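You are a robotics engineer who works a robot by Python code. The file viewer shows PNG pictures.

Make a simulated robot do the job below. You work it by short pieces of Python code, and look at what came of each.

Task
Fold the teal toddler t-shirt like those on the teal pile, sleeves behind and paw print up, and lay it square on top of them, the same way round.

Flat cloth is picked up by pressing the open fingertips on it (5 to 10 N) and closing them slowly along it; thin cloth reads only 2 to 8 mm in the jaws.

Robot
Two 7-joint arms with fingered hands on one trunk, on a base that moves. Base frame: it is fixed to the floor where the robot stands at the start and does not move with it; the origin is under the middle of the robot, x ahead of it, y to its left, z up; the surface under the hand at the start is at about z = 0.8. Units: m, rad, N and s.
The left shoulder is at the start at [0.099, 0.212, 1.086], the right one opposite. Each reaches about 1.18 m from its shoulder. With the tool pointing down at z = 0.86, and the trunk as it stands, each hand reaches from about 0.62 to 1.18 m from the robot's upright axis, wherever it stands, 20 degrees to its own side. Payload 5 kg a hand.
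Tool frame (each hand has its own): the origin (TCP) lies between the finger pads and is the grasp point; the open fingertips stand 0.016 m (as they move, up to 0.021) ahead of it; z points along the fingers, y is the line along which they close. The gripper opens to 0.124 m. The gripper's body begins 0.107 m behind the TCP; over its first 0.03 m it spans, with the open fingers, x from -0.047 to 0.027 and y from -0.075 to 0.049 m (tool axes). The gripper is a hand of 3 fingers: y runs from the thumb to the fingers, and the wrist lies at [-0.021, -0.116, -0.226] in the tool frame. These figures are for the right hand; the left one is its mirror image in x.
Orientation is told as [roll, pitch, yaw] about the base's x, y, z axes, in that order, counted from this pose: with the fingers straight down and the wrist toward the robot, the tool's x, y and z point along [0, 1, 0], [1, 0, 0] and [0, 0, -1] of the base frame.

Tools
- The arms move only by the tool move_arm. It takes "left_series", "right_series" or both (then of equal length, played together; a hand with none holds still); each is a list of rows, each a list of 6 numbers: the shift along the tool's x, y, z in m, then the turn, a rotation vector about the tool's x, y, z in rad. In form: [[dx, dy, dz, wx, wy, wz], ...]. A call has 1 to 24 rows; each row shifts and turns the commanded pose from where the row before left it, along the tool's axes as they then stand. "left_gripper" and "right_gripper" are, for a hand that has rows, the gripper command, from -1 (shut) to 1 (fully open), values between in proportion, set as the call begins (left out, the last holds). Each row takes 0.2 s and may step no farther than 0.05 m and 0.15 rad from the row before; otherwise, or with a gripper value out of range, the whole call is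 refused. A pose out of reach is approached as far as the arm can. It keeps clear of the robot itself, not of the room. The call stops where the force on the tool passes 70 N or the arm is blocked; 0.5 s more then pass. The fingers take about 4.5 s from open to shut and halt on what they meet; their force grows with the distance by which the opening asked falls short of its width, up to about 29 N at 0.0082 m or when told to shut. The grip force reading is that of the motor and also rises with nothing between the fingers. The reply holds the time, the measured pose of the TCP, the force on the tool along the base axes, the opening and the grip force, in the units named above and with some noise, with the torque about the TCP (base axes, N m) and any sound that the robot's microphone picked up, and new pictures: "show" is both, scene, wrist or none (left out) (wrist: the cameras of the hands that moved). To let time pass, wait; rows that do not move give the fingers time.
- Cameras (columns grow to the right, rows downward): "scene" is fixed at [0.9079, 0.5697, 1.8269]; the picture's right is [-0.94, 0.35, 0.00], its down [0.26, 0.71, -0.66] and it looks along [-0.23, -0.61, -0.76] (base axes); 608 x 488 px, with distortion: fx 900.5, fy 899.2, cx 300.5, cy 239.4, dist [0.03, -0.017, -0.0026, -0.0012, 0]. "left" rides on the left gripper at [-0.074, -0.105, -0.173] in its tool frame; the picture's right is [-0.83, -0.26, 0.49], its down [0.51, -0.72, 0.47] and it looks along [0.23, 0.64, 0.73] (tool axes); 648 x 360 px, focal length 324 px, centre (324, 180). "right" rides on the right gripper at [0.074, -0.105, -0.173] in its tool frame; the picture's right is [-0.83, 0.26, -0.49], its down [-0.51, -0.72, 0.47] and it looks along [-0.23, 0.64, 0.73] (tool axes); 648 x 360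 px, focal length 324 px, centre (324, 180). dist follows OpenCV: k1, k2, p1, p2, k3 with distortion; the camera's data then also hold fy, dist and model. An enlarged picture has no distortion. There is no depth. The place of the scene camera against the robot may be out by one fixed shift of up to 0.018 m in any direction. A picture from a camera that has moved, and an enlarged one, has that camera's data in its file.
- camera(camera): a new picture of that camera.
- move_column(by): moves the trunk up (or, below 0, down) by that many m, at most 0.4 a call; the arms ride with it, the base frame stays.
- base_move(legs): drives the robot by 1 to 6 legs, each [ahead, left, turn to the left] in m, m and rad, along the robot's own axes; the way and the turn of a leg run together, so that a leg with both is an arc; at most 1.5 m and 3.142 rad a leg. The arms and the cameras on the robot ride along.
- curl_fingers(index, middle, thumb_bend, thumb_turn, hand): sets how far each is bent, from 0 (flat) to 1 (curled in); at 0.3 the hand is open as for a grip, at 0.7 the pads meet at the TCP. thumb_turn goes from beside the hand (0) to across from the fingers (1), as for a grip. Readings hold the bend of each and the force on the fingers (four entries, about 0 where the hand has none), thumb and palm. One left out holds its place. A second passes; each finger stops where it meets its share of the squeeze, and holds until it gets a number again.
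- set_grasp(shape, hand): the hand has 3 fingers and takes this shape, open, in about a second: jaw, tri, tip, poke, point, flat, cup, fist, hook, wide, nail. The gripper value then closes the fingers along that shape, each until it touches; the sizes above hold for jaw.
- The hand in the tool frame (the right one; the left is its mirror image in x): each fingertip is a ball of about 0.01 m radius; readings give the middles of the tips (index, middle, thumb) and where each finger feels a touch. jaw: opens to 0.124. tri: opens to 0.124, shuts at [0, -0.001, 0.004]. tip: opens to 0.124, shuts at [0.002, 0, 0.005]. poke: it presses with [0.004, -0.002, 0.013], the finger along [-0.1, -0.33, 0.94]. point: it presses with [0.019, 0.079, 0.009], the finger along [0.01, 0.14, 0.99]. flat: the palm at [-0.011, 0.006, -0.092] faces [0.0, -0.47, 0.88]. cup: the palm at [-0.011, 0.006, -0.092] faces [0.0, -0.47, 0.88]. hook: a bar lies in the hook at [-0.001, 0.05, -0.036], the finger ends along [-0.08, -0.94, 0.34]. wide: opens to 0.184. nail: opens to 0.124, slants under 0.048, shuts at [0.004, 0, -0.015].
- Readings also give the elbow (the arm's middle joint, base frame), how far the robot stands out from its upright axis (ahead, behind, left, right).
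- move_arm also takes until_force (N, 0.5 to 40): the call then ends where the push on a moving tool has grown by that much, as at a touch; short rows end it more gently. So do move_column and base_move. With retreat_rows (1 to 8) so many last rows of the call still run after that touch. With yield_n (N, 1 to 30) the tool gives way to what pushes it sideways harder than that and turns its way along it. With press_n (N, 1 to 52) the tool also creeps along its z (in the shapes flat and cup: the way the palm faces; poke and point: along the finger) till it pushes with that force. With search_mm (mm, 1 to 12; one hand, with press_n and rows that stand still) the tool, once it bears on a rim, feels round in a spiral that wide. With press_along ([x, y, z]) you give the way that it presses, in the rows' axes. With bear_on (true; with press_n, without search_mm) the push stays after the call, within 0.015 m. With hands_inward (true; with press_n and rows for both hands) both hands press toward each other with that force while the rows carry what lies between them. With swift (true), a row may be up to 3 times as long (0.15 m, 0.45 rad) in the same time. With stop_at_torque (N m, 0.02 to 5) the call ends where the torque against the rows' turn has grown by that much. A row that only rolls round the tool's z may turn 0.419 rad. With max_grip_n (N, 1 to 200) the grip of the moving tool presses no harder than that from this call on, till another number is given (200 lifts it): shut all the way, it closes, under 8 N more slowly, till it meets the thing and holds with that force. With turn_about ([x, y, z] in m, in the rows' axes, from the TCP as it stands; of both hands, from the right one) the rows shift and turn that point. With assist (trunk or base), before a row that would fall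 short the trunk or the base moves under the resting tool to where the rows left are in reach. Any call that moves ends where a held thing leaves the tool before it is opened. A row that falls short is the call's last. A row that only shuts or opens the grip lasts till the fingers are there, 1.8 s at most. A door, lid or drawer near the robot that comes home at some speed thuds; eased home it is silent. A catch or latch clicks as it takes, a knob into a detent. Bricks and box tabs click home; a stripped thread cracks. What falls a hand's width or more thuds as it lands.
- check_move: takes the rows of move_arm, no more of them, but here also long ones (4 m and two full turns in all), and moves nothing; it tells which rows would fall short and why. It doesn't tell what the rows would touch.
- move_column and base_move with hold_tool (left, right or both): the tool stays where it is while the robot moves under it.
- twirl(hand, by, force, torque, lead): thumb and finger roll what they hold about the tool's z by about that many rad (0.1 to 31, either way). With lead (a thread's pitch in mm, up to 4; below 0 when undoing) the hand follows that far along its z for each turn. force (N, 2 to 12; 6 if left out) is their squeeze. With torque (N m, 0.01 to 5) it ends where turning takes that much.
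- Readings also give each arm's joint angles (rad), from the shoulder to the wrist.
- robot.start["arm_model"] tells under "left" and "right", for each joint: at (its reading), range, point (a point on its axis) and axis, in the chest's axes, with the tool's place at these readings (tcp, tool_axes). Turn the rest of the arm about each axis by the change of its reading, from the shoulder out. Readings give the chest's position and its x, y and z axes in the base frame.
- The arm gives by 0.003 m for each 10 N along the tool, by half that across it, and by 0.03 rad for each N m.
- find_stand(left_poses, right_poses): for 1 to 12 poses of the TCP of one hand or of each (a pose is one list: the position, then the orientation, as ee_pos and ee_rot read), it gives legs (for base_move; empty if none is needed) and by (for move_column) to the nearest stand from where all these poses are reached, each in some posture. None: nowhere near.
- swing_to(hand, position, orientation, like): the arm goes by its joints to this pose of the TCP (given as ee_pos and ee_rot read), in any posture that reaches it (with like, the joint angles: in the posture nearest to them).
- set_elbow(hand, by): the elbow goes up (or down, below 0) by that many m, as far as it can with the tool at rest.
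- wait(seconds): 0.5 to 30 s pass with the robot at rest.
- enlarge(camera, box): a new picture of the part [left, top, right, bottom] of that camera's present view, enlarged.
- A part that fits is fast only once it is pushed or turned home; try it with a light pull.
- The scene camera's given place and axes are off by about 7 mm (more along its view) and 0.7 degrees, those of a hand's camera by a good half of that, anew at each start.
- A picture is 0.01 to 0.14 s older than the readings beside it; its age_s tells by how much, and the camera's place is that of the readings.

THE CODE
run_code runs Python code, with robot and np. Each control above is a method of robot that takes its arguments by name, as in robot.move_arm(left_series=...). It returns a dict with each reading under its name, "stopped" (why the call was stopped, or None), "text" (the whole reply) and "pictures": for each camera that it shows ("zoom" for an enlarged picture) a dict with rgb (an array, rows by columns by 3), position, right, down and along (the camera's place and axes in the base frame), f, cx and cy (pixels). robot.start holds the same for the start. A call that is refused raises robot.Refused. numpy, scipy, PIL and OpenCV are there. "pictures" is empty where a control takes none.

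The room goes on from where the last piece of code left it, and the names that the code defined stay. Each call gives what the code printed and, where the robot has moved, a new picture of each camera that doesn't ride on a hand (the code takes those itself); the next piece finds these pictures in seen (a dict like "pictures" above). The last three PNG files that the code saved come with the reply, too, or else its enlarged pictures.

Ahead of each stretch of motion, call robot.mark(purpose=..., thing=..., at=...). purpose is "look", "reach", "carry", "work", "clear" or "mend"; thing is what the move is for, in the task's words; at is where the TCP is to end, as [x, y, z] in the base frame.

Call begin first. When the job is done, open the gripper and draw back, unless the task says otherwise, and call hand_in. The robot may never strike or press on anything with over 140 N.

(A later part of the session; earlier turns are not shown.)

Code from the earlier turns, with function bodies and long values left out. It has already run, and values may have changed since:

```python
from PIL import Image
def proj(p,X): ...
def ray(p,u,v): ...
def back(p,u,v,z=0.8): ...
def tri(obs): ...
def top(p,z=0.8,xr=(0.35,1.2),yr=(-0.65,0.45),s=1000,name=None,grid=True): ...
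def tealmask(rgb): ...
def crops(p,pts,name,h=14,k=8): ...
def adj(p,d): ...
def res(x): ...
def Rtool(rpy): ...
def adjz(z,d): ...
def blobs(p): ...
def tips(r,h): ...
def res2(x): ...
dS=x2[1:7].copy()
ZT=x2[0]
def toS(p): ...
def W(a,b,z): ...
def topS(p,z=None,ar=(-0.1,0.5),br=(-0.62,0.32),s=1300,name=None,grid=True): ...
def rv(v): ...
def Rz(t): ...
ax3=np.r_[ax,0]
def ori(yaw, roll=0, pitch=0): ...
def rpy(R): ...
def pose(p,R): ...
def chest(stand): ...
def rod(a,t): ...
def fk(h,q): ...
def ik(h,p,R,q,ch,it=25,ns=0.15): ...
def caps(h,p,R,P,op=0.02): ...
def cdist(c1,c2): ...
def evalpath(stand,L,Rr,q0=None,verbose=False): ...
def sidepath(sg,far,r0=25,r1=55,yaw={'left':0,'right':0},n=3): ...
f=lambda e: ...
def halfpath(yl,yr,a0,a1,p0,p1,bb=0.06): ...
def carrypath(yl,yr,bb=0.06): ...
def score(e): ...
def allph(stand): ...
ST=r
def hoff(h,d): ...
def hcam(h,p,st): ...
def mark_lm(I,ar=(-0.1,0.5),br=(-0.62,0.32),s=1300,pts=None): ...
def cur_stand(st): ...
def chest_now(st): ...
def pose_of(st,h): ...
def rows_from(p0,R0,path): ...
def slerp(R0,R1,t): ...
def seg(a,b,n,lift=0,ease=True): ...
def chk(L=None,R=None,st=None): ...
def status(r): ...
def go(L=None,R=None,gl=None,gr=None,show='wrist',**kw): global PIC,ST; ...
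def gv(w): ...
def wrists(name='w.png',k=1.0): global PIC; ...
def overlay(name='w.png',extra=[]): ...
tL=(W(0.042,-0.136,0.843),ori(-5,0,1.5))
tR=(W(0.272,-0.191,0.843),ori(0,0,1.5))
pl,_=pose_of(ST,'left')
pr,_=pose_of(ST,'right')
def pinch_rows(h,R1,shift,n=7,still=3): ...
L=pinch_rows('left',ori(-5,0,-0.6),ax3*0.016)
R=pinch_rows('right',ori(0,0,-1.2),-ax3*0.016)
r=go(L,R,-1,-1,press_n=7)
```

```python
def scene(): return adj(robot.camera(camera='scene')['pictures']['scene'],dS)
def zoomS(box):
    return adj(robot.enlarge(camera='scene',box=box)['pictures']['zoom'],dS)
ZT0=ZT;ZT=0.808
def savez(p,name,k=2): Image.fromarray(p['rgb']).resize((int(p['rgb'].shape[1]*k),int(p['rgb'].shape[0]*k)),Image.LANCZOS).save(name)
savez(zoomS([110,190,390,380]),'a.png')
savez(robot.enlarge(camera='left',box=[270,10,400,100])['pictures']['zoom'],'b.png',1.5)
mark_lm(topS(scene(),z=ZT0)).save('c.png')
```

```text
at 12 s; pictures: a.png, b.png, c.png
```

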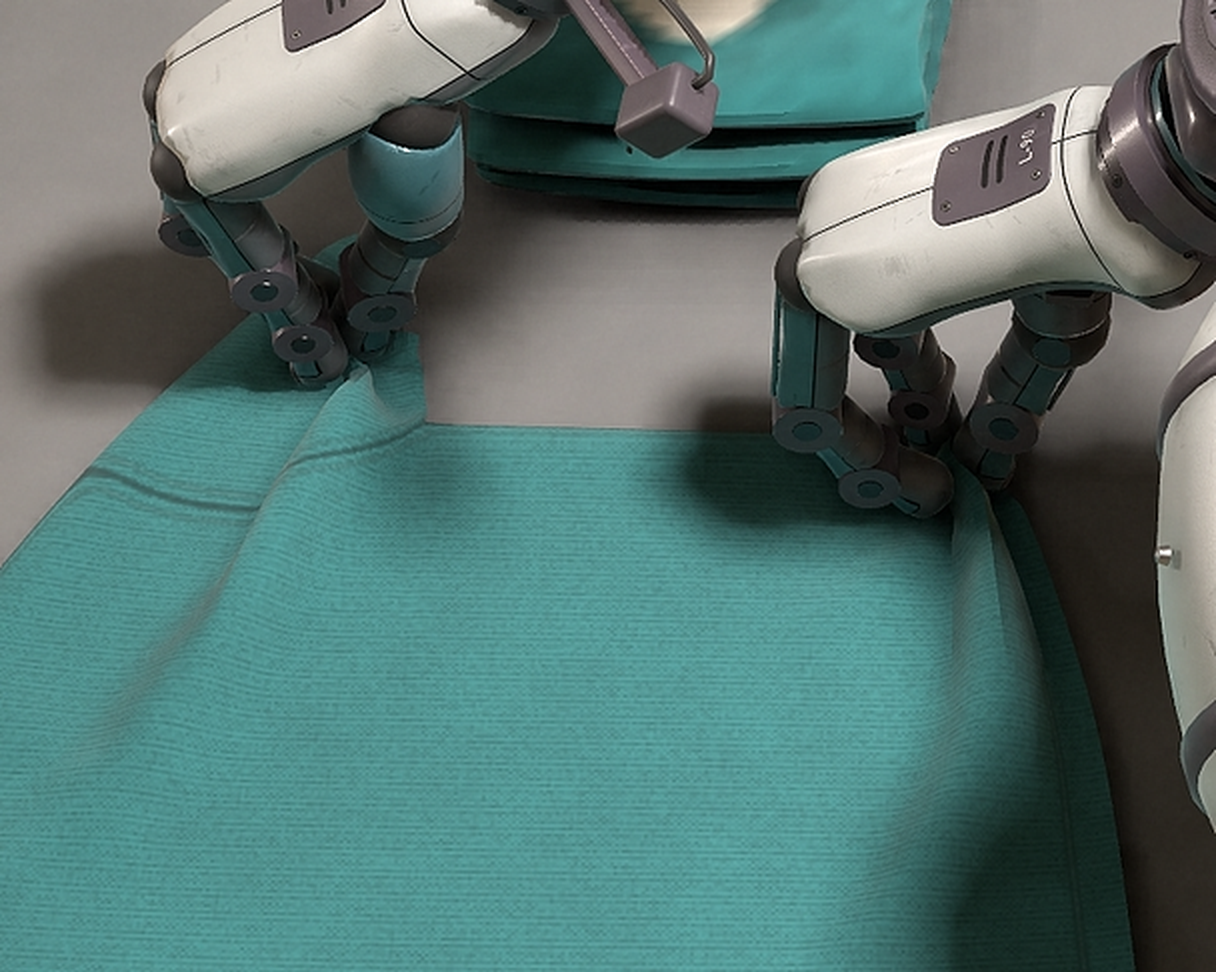

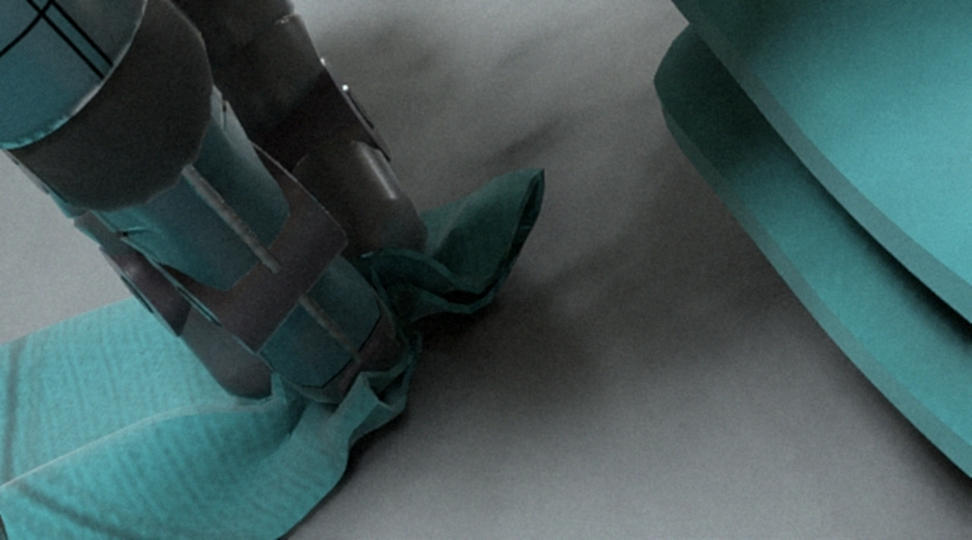

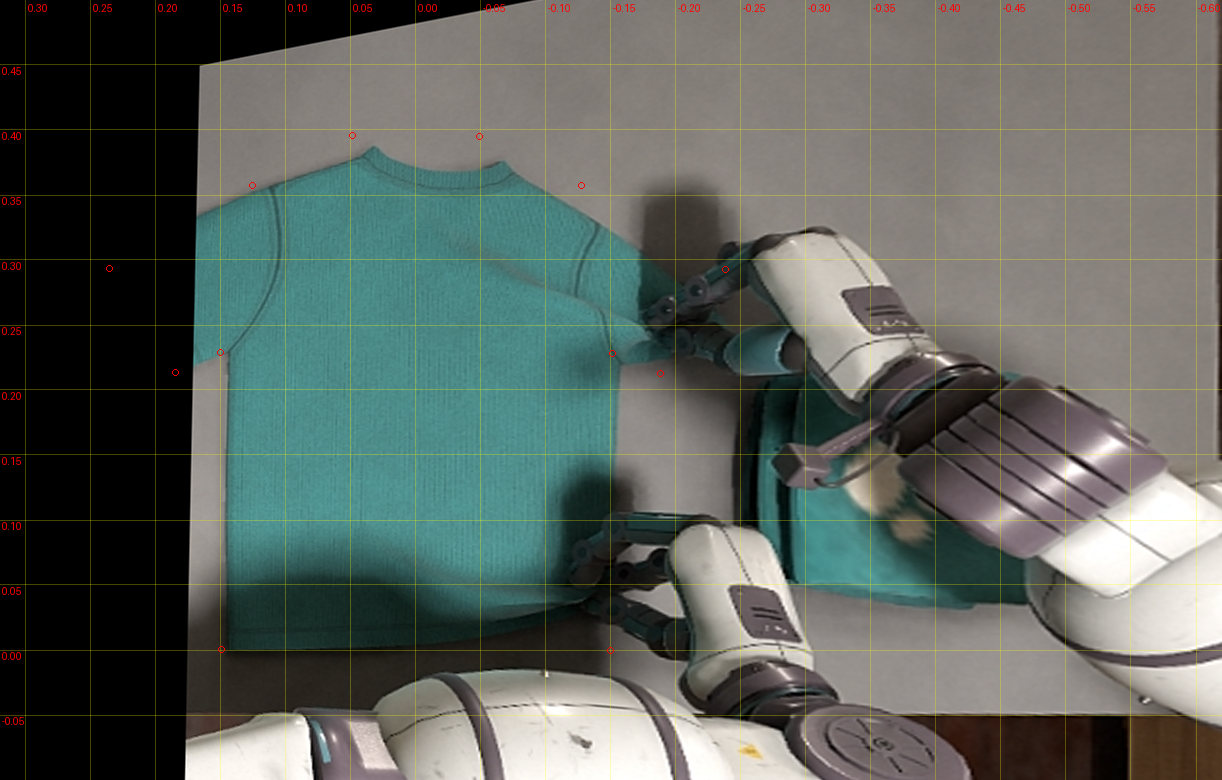

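```python
robot.mark(purpose='work',thing='teal toddler t-shirt (fold right side in)',at=W(0.258,0.0,0.845).tolist())
def arc1(th):
    t=np.radians(th);ro=-55*min(1,th/140)
    return (W(0.0575,-0.085-0.052*np.cos(t),0.819+0.058*np.sin(t)),ori(-5,ro,-0.6)),(W(0.256,-0.092-0.098*np.cos(t),0.821+0.105*np.sin(t)),ori(0,ro,-1.2))
P=[arc1(th) for th in np.linspace(0,90,10)[1:]]
L=[p[0] for p in P];R=[p[1] for p in P]
print(chk(L,R))
r=go(L,R)
wrists()
savez(zoomS([40,170,420,480]),'a.png')
```

```text
every row is in reach
left fingertips at the last pose, as now bent (base frame): [[0.632, -0.102, 0.875], [0.643, -0.084, 0.862], [0.621, -0.088, 0.87]]
right fingertips at the last pose, as now bent (base frame): [[0.826, -0.16, 0.912], [0.82, -0.18, 0.928], [0.812, -0.164, 0.919]]
t 14.8 stopped None
  left S [ 0.0578 -0.0851] z 0.8745 F [-0.1, -0.3, -0.1] w 0.0 g 29.5 ff [0.1, 0.0, 0.0, 0.0, 0.1, 0.0] q [1.63, 0.9, -1.03, 2.28, 0.86, -1.07, 1.43]
  right S [ 0.2577 -0.0923] z 0.9221 F [-0.1, 0.0, -0.5] w 0.0 g 28.6 ff [0.0, 0.0, 0.0, 0.1, 0.0, 0.0] q [2.33, 0.24, -1.69, 1.51, -2.27, 1.78, -2.13]
at 15 s; pictures: scene, w.png, a.png
```

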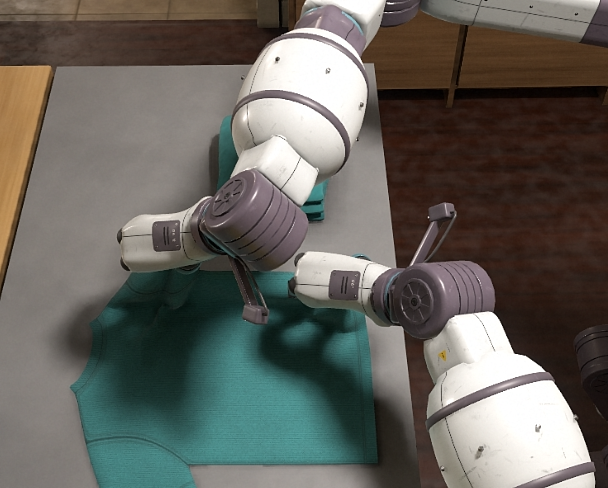

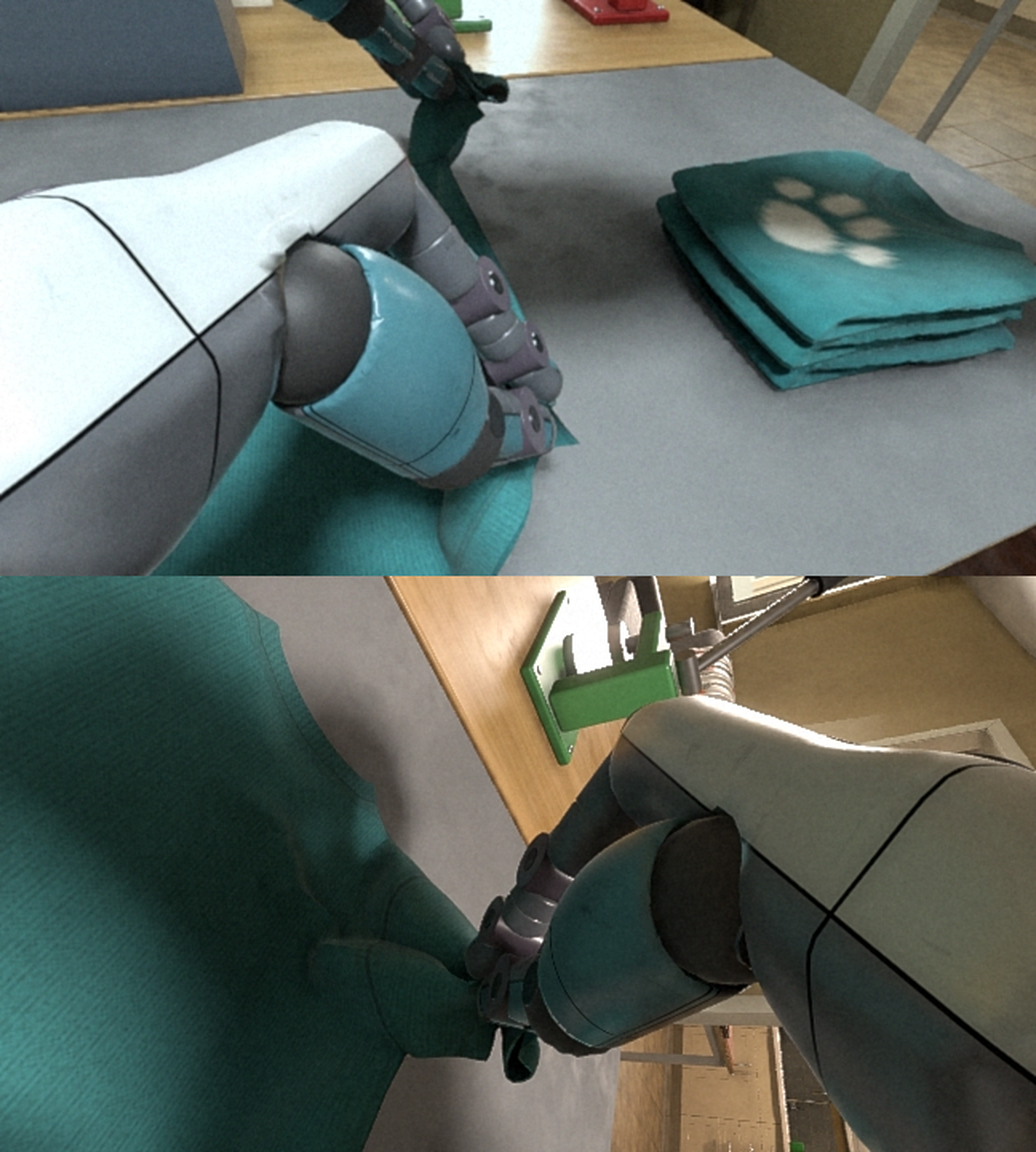

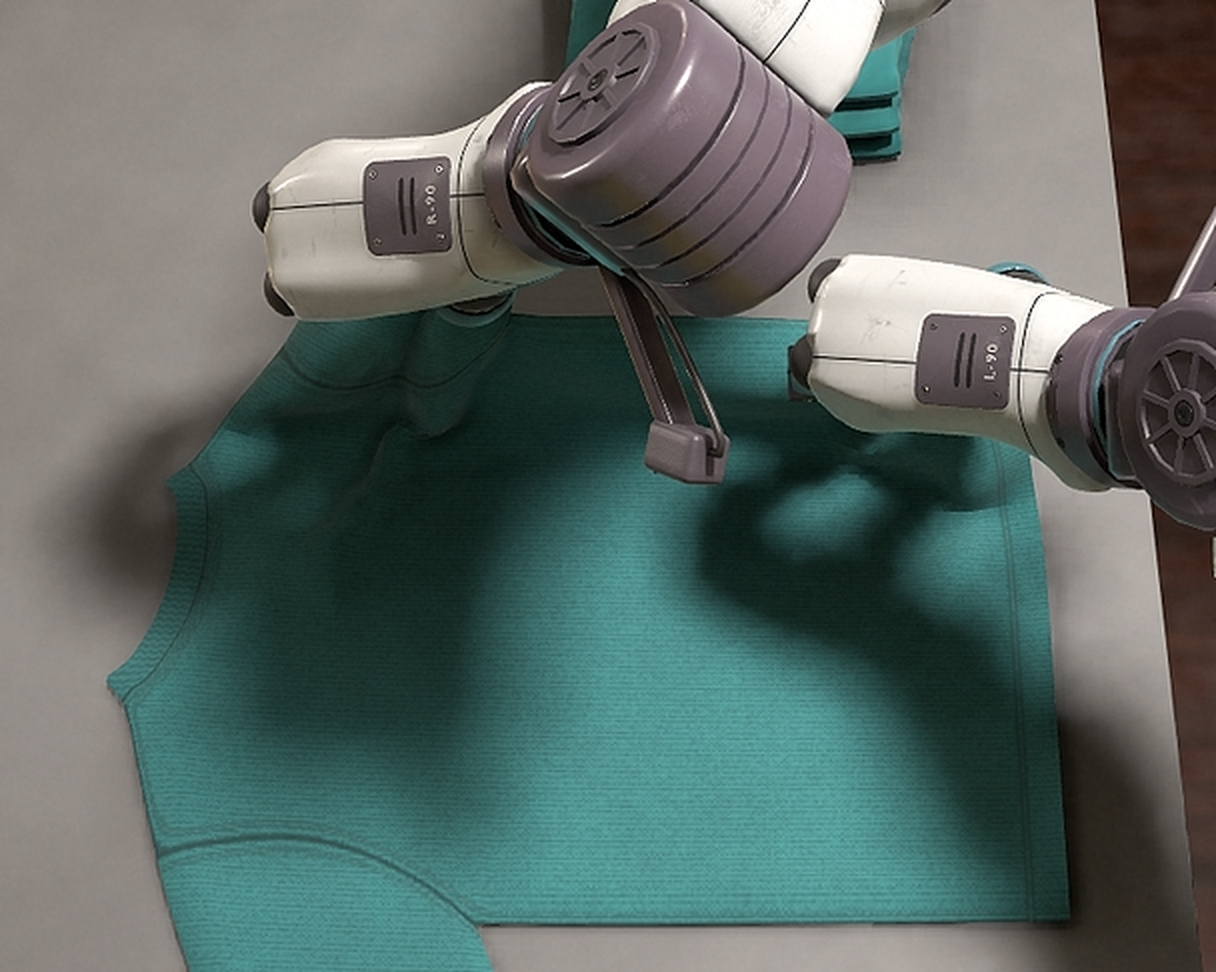

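```python
def arc1b(s):
    t=np.pi/2*s
    return (W(0.056,-0.085+0.044*np.sin(t),0.836+0.041*np.cos(t)),ori(-5,-35-28*s,-0.6)),(W(0.259,-0.092+0.098*np.sin(t),0.842+0.083*np.cos(t)),ori(0,-35-22*s,-1.2))
P=[arc1b(s) for s in np.linspace(0,1,9)[1:]]
L=[p[0] for p in P];R=[p[1] for p in P]
t=chk(L,R);print(t)
qn=lambda:{h:np.array(ST[h+'_joint angles']) for h in ('left','right')}
print(evalpath(cur_stand(ST),L,R,q0=qn()))
if t.startswith('every'):
    r=go(L,R)
    wrists()
    savez(zoomS([40,170,420,480]),'a.png')
```

```text
every row is in reach
left fingertips at the last pose, as now bent (base frame): [[0.645, -0.058, 0.842], [0.654, -0.048, 0.82], [0.633, -0.047, 0.831]]
right fingertips at the last pose, as now bent (base frame): [[0.858, -0.072, 0.831], [0.854, -0.086, 0.853], [0.845, -0.073, 0.841]]
{'mL': np.float64(0.22), 'mR': np.float64(0.21), 'clear': np.float64(0.048), 'err': np.float64(0.0), 'low': np.float64(0.034)}
t 17.5 stopped None
  left S [ 0.0565 -0.0408] z 0.835 F [-0.3, -0.3, -0.1] w 0.0 g 28.8 ff [0.1, 0.0, 0.0, 0.1, 0.0, 0.1] q [1.29, 1.09, -0.95, 2.2, 0.95, -0.37, 1.4]
  right S [0.2594 0.0046] z 0.8415 F [-0.1, 0.3, -0.5] w 0.0 g 29.0 ff [0.1, 0.0, 0.1, 0.1, 0.0, 0.0] q [2.19, -0.13, -1.8, 1.12, -2.48, 1.93, -2.32]
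at 20 s; pictures: scene, w.png, a.png
```

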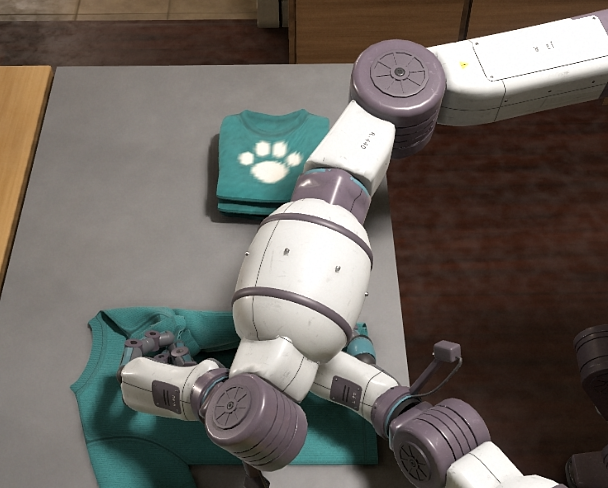

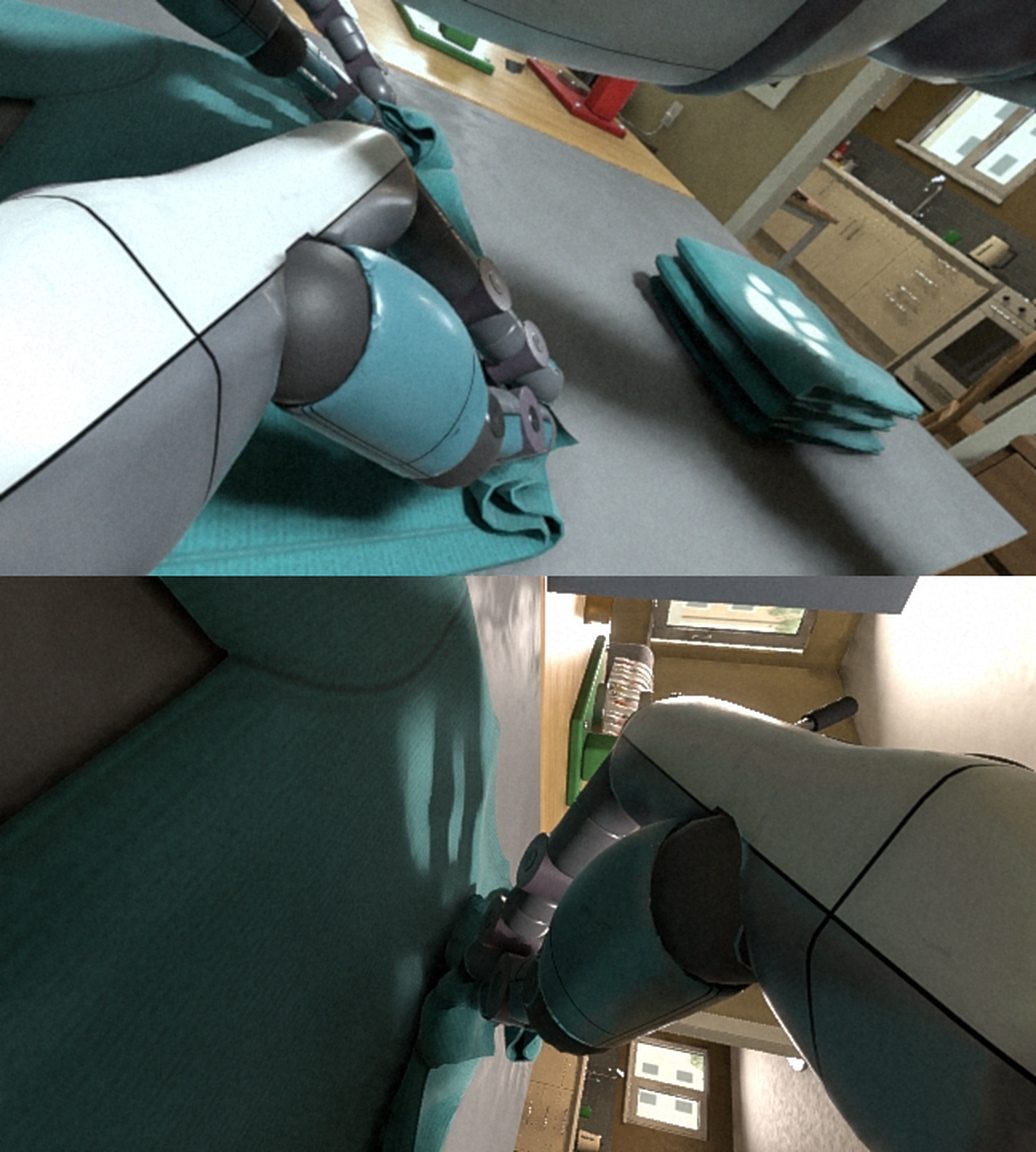

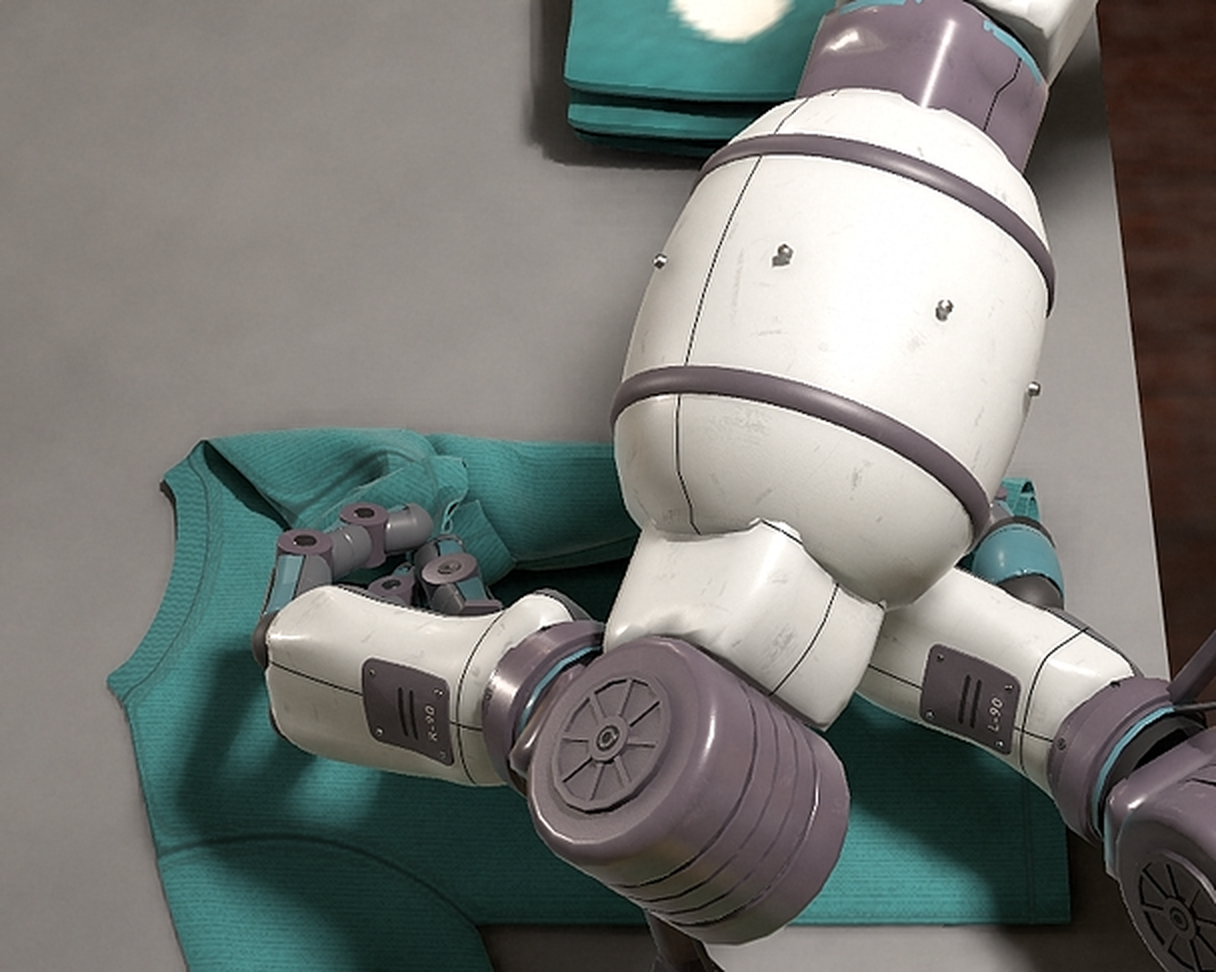

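```python
Z=zoomS([40,270,420,480])
topS(Z,z=0.812,ar=(-0.05,0.45),br=(-0.2,0.2),s=2000,name='a.png')
savez(robot.enlarge(camera='left',box=[250,220,400,360])['pictures']['zoom'],'b.png',1.5)
savez(robot.enlarge(camera='right',box=[230,170,380,340])['pictures']['zoom'],'c.png',1.5)
q=hcam('left',PIC['left'],ST)
for uv in [(352,333),(300,352),(293,315)]: print(toS(back(q,*uv,0.812)).round(3))
```

```text
[ 0.006 -0.057]
[ 0.    -0.017]
[ 0.021 -0.019]
at 23 s; pictures: a.png, b.png, c.png
```

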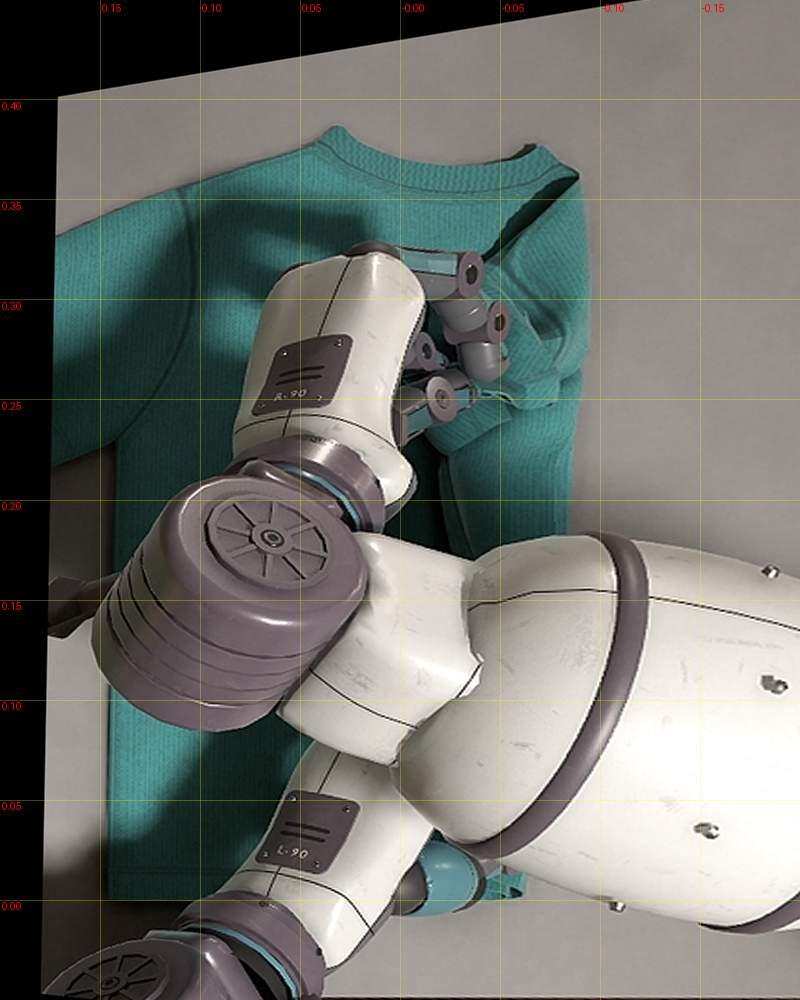

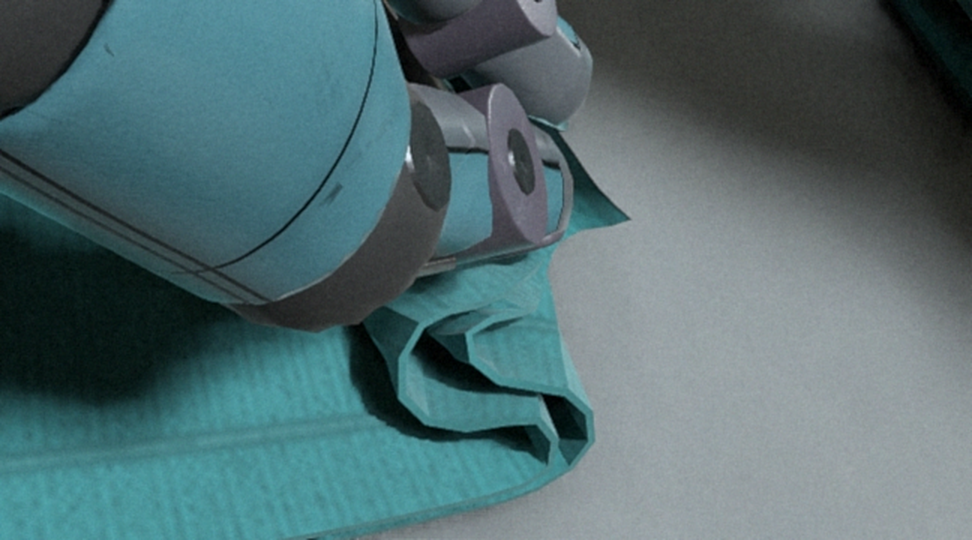

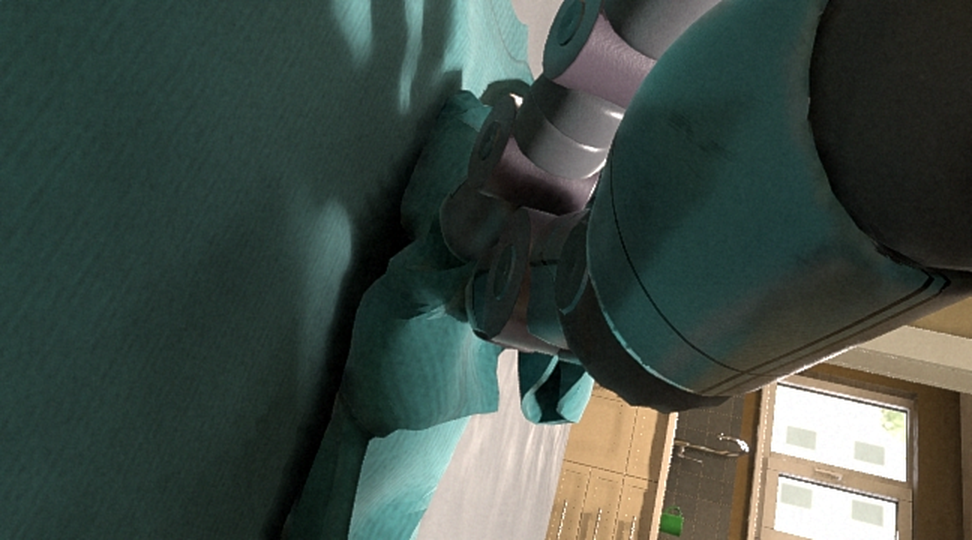

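```python
from scipy.interpolate import PchipInterpolator,CubicSpline
def spl(h,keys,n,ts=None):
    # keys: list of (a,b,z,yaw,roll,pitch); first key = present pose
    K=np.array(keys,float);ts=np.linspace(0,1,len(K)) if ts is None else np.array(ts,float)
    F=PchipInterpolator(ts,K)
    return [(W(*k[:3]),ori(*k[3:])) for k in F(np.linspace(0,ts[-1],n+1)[1:])]
robot.mark(purpose='mend',thing='teal toddler t-shirt (right fold line too far in)',at=W(0.259,-0.012,0.842).tolist())
L=spl('left',[(0.056,-0.041,0.836,-5,-63,-.6),(0.054,-0.08,0.85,-5,-60,-.6),(0.050,-0.124,0.839,-5,-60,-.6),(0.050,-0.095,0.836,-5,-63,-.6),(0.050,-0.066,0.835,-5,-66,-.6)],18)
R=spl('right',[(0.259,0.005,0.842,0,-57,-1.2),(0.259,-0.05,0.875,0,-55,-1.2),(0.259,-0.112,0.88,0,-55,-1.2),(0.260,-0.06,0.858,0,-56,-1.2),(0.261,-0.014,0.842,0,-57,-1.2)],18)
t=chk(L,R);print(t)
if t.startswith('every'):
    r=go(L,R)
    wrists()
    Z=zoomS([40,240,420,480])
    topS(Z,z=0.812,ar=(-0.05,0.45),br=(-0.2,0.2),s=2000,name='a.png')
    savez(robot.enlarge(camera='left',box=[250,220,400,360])['pictures']['zoom'],'b.png',1.5)
```

```text
every row is in reach
left fingertips at the last pose, as now bent (base frame): [[0.631, -0.078, 0.842], [0.639, -0.07, 0.82], [0.619, -0.069, 0.831]]
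right fingertips at the last pose, as now bent (base frame): [[0.853, -0.09, 0.831], [0.849, -0.104, 0.854], [0.841, -0.091, 0.841]]
t 27.6 stopped None
  left S [ 0.0499 -0.0666] z 0.8353 F [-0.2, -0.4, -0.5] w 0.0 g 28.9 ff [0.0, 0.1, 0.0, 0.0, 0.0, 0.0] q [1.25, 1.03, -0.92, 2.21, 0.85, -0.37, 1.48]
  right S [ 0.2607 -0.0136] z 0.842 F [-0.2, 0.2, -0.1] w 0.0 g 29.3 ff [0.0, 0.1, 0.1, 0.0, 0.0, 0.0] q [2.21, -0.09, -1.83, 1.17, -2.45, 1.92, -2.3]
at 28 s; pictures: scene, w.png, a.png, b.png
```

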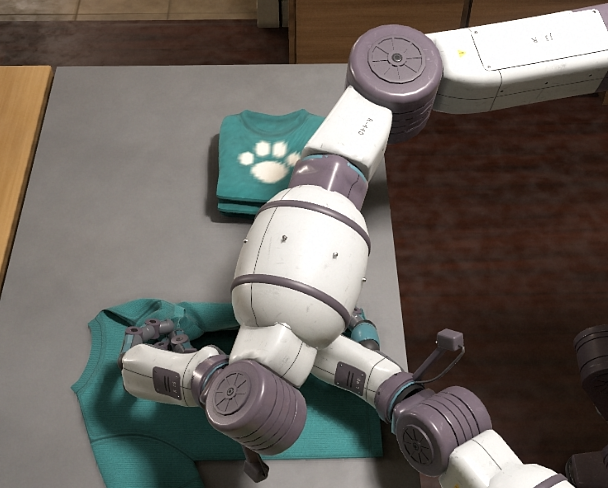

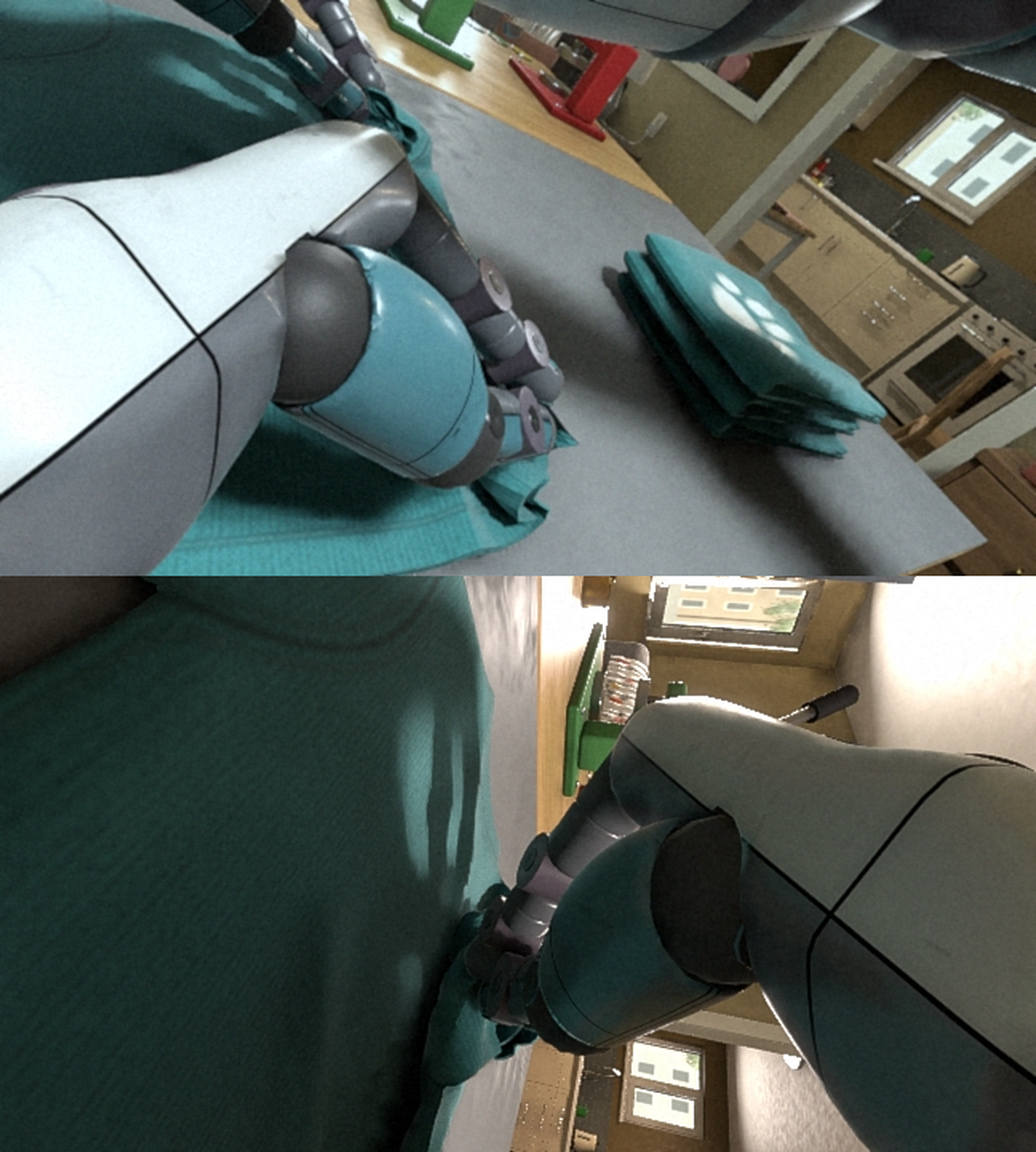

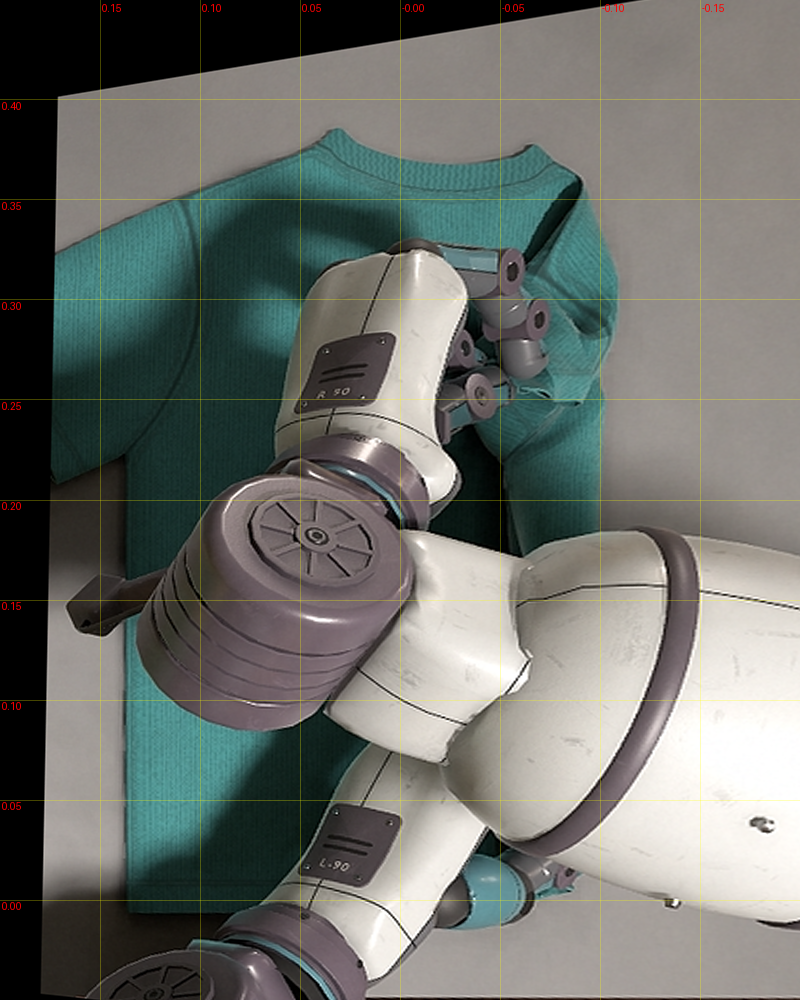

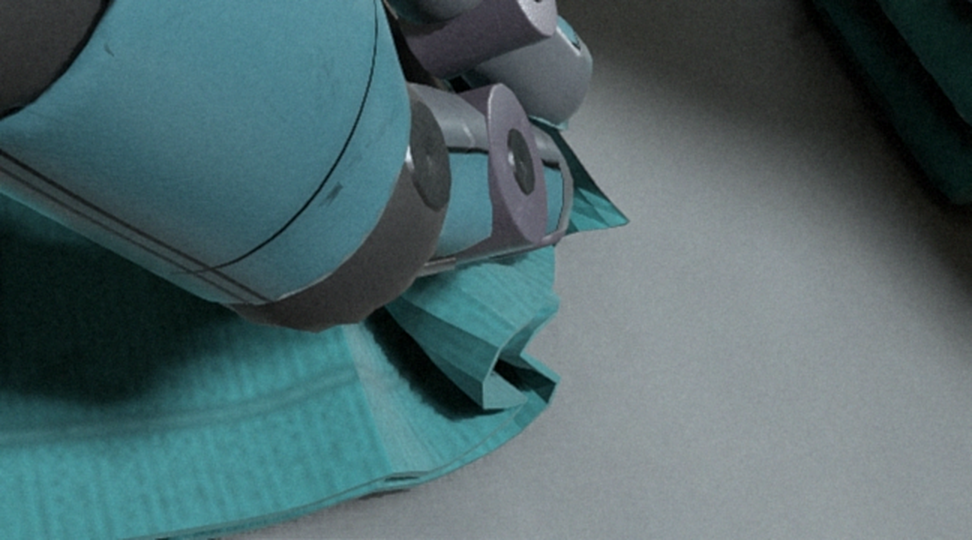

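```python
robot.mark(purpose='clear',thing='teal toddler t-shirt (right side folded)',at=W(0.27,0.06,0.95).tolist())
L=spl('left',[(0.050,-0.066,0.835,-5,-66,-.6),(0.046,-0.058,0.836,-5,-66,-.6),(0.042,-0.045,0.838,-5,-66,-.6),(0.04,0.0,0.865,-5,-55,0),(0.04,0.06,0.96,-5,-20,0)],16,ts=[0,3,6,10,16])
R=spl('right',[(0.261,-0.014,0.842,0,-57,-1.2),(0.264,-0.005,0.842,0,-57,-1.2),(0.268,0.010,0.845,0,-56,-1.2),(0.27,0.04,0.875,0,-42,0),(0.27,0.03,0.97,0,-5,0)],16,ts=[0,3,6,10,16])
t=chk(L,R);print(t)
if t.startswith('every'):
    r=go(L,R,gv(0.042),gv(0.042))
    wrists()
    Z=zoomS([40,240,420,480])
    topS(Z,z=0.812,ar=(-0.05,0.45),br=(-0.2,0.2),s=2000,name='a.png')
```

```text
every row is in reach
left fingertips at the last pose, as now bent (base frame): [[0.662, 0.043, 0.959], [0.674, 0.063, 0.95], [0.652, 0.058, 0.955]]
right fingertips at the last pose, as now bent (base frame): [[0.879, -0.043, 0.964], [0.871, -0.069, 0.967], [0.864, -0.051, 0.966]]
t 32.0 stopped None
  left S [0.0399 0.0594] z 0.9599 F [0.0, 0.1, -0.2] w 0.0402 g 0.1 ff [0.1, 0.1, 0.0, 0.0, 0.1, 0.1] q [1.86, 1.14, -0.98, 2.31, 1.22, -1.25, 1.16]
  right S [0.2701 0.029 ] z 0.9706 F [0.1, -0.1, 0.0] w 0.0435 g 0.1 ff [0.0, 0.0, 0.0, 0.1, 0.0, 0.0] q [2.25, 0.2, -1.39, 1.42, -2.19, 1.6, -2.0]
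at 32 s; pictures: scene, w.png, a.png
```

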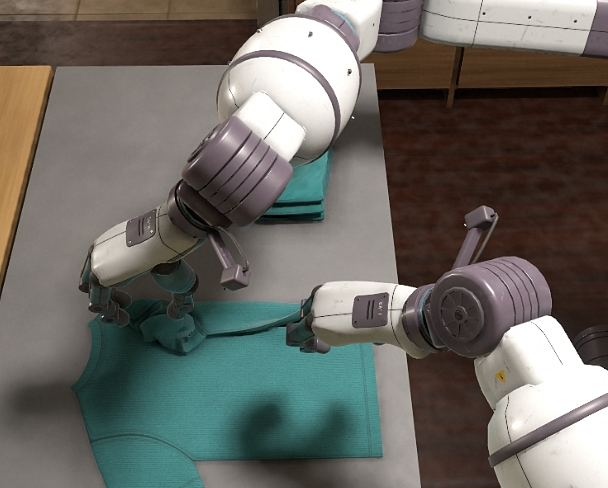

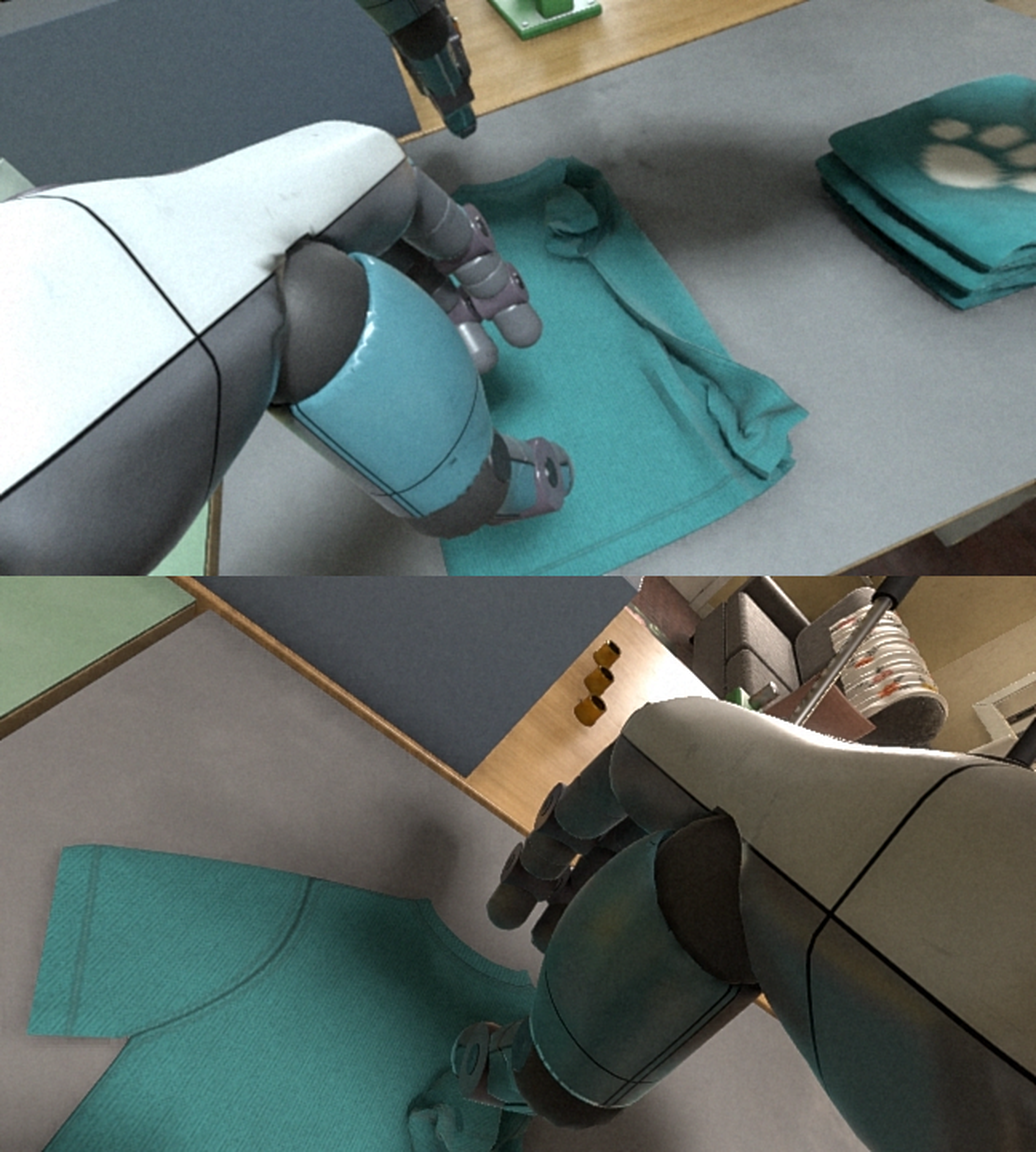

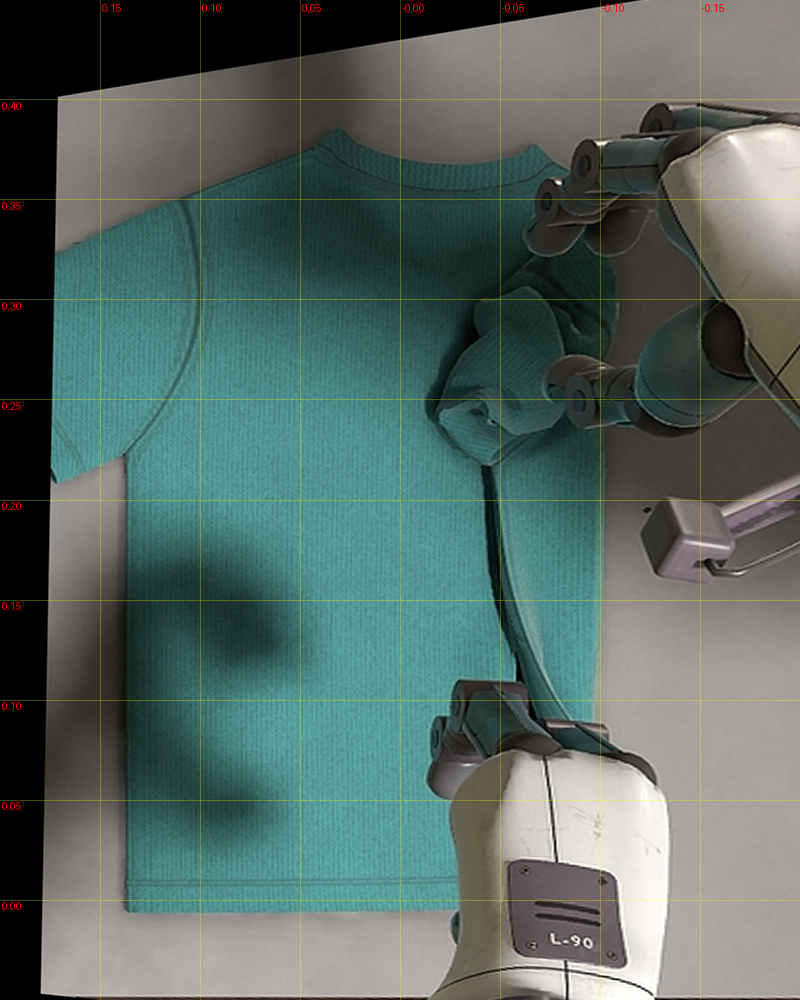

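```python
def zoomH(h,box): return hcam(h,robot.enlarge(camera=h,box=box)['pictures']['zoom'],ST)
Za=zoomH('left',[380,180,540,330]);savez(Za,'a.png',1.8)
Zb=zoomS([110,280,240,380]);savez(Zb,'b.png',1.8)
Zc=zoomH('left',[320,80,540,330])
topS(Zc,z=0.812,ar=(-0.05,0.42),br=(-0.17,0.05),s=2200,name='c.png');
```

```text
at 32 s; pictures: a.png, b.png, c.png
```

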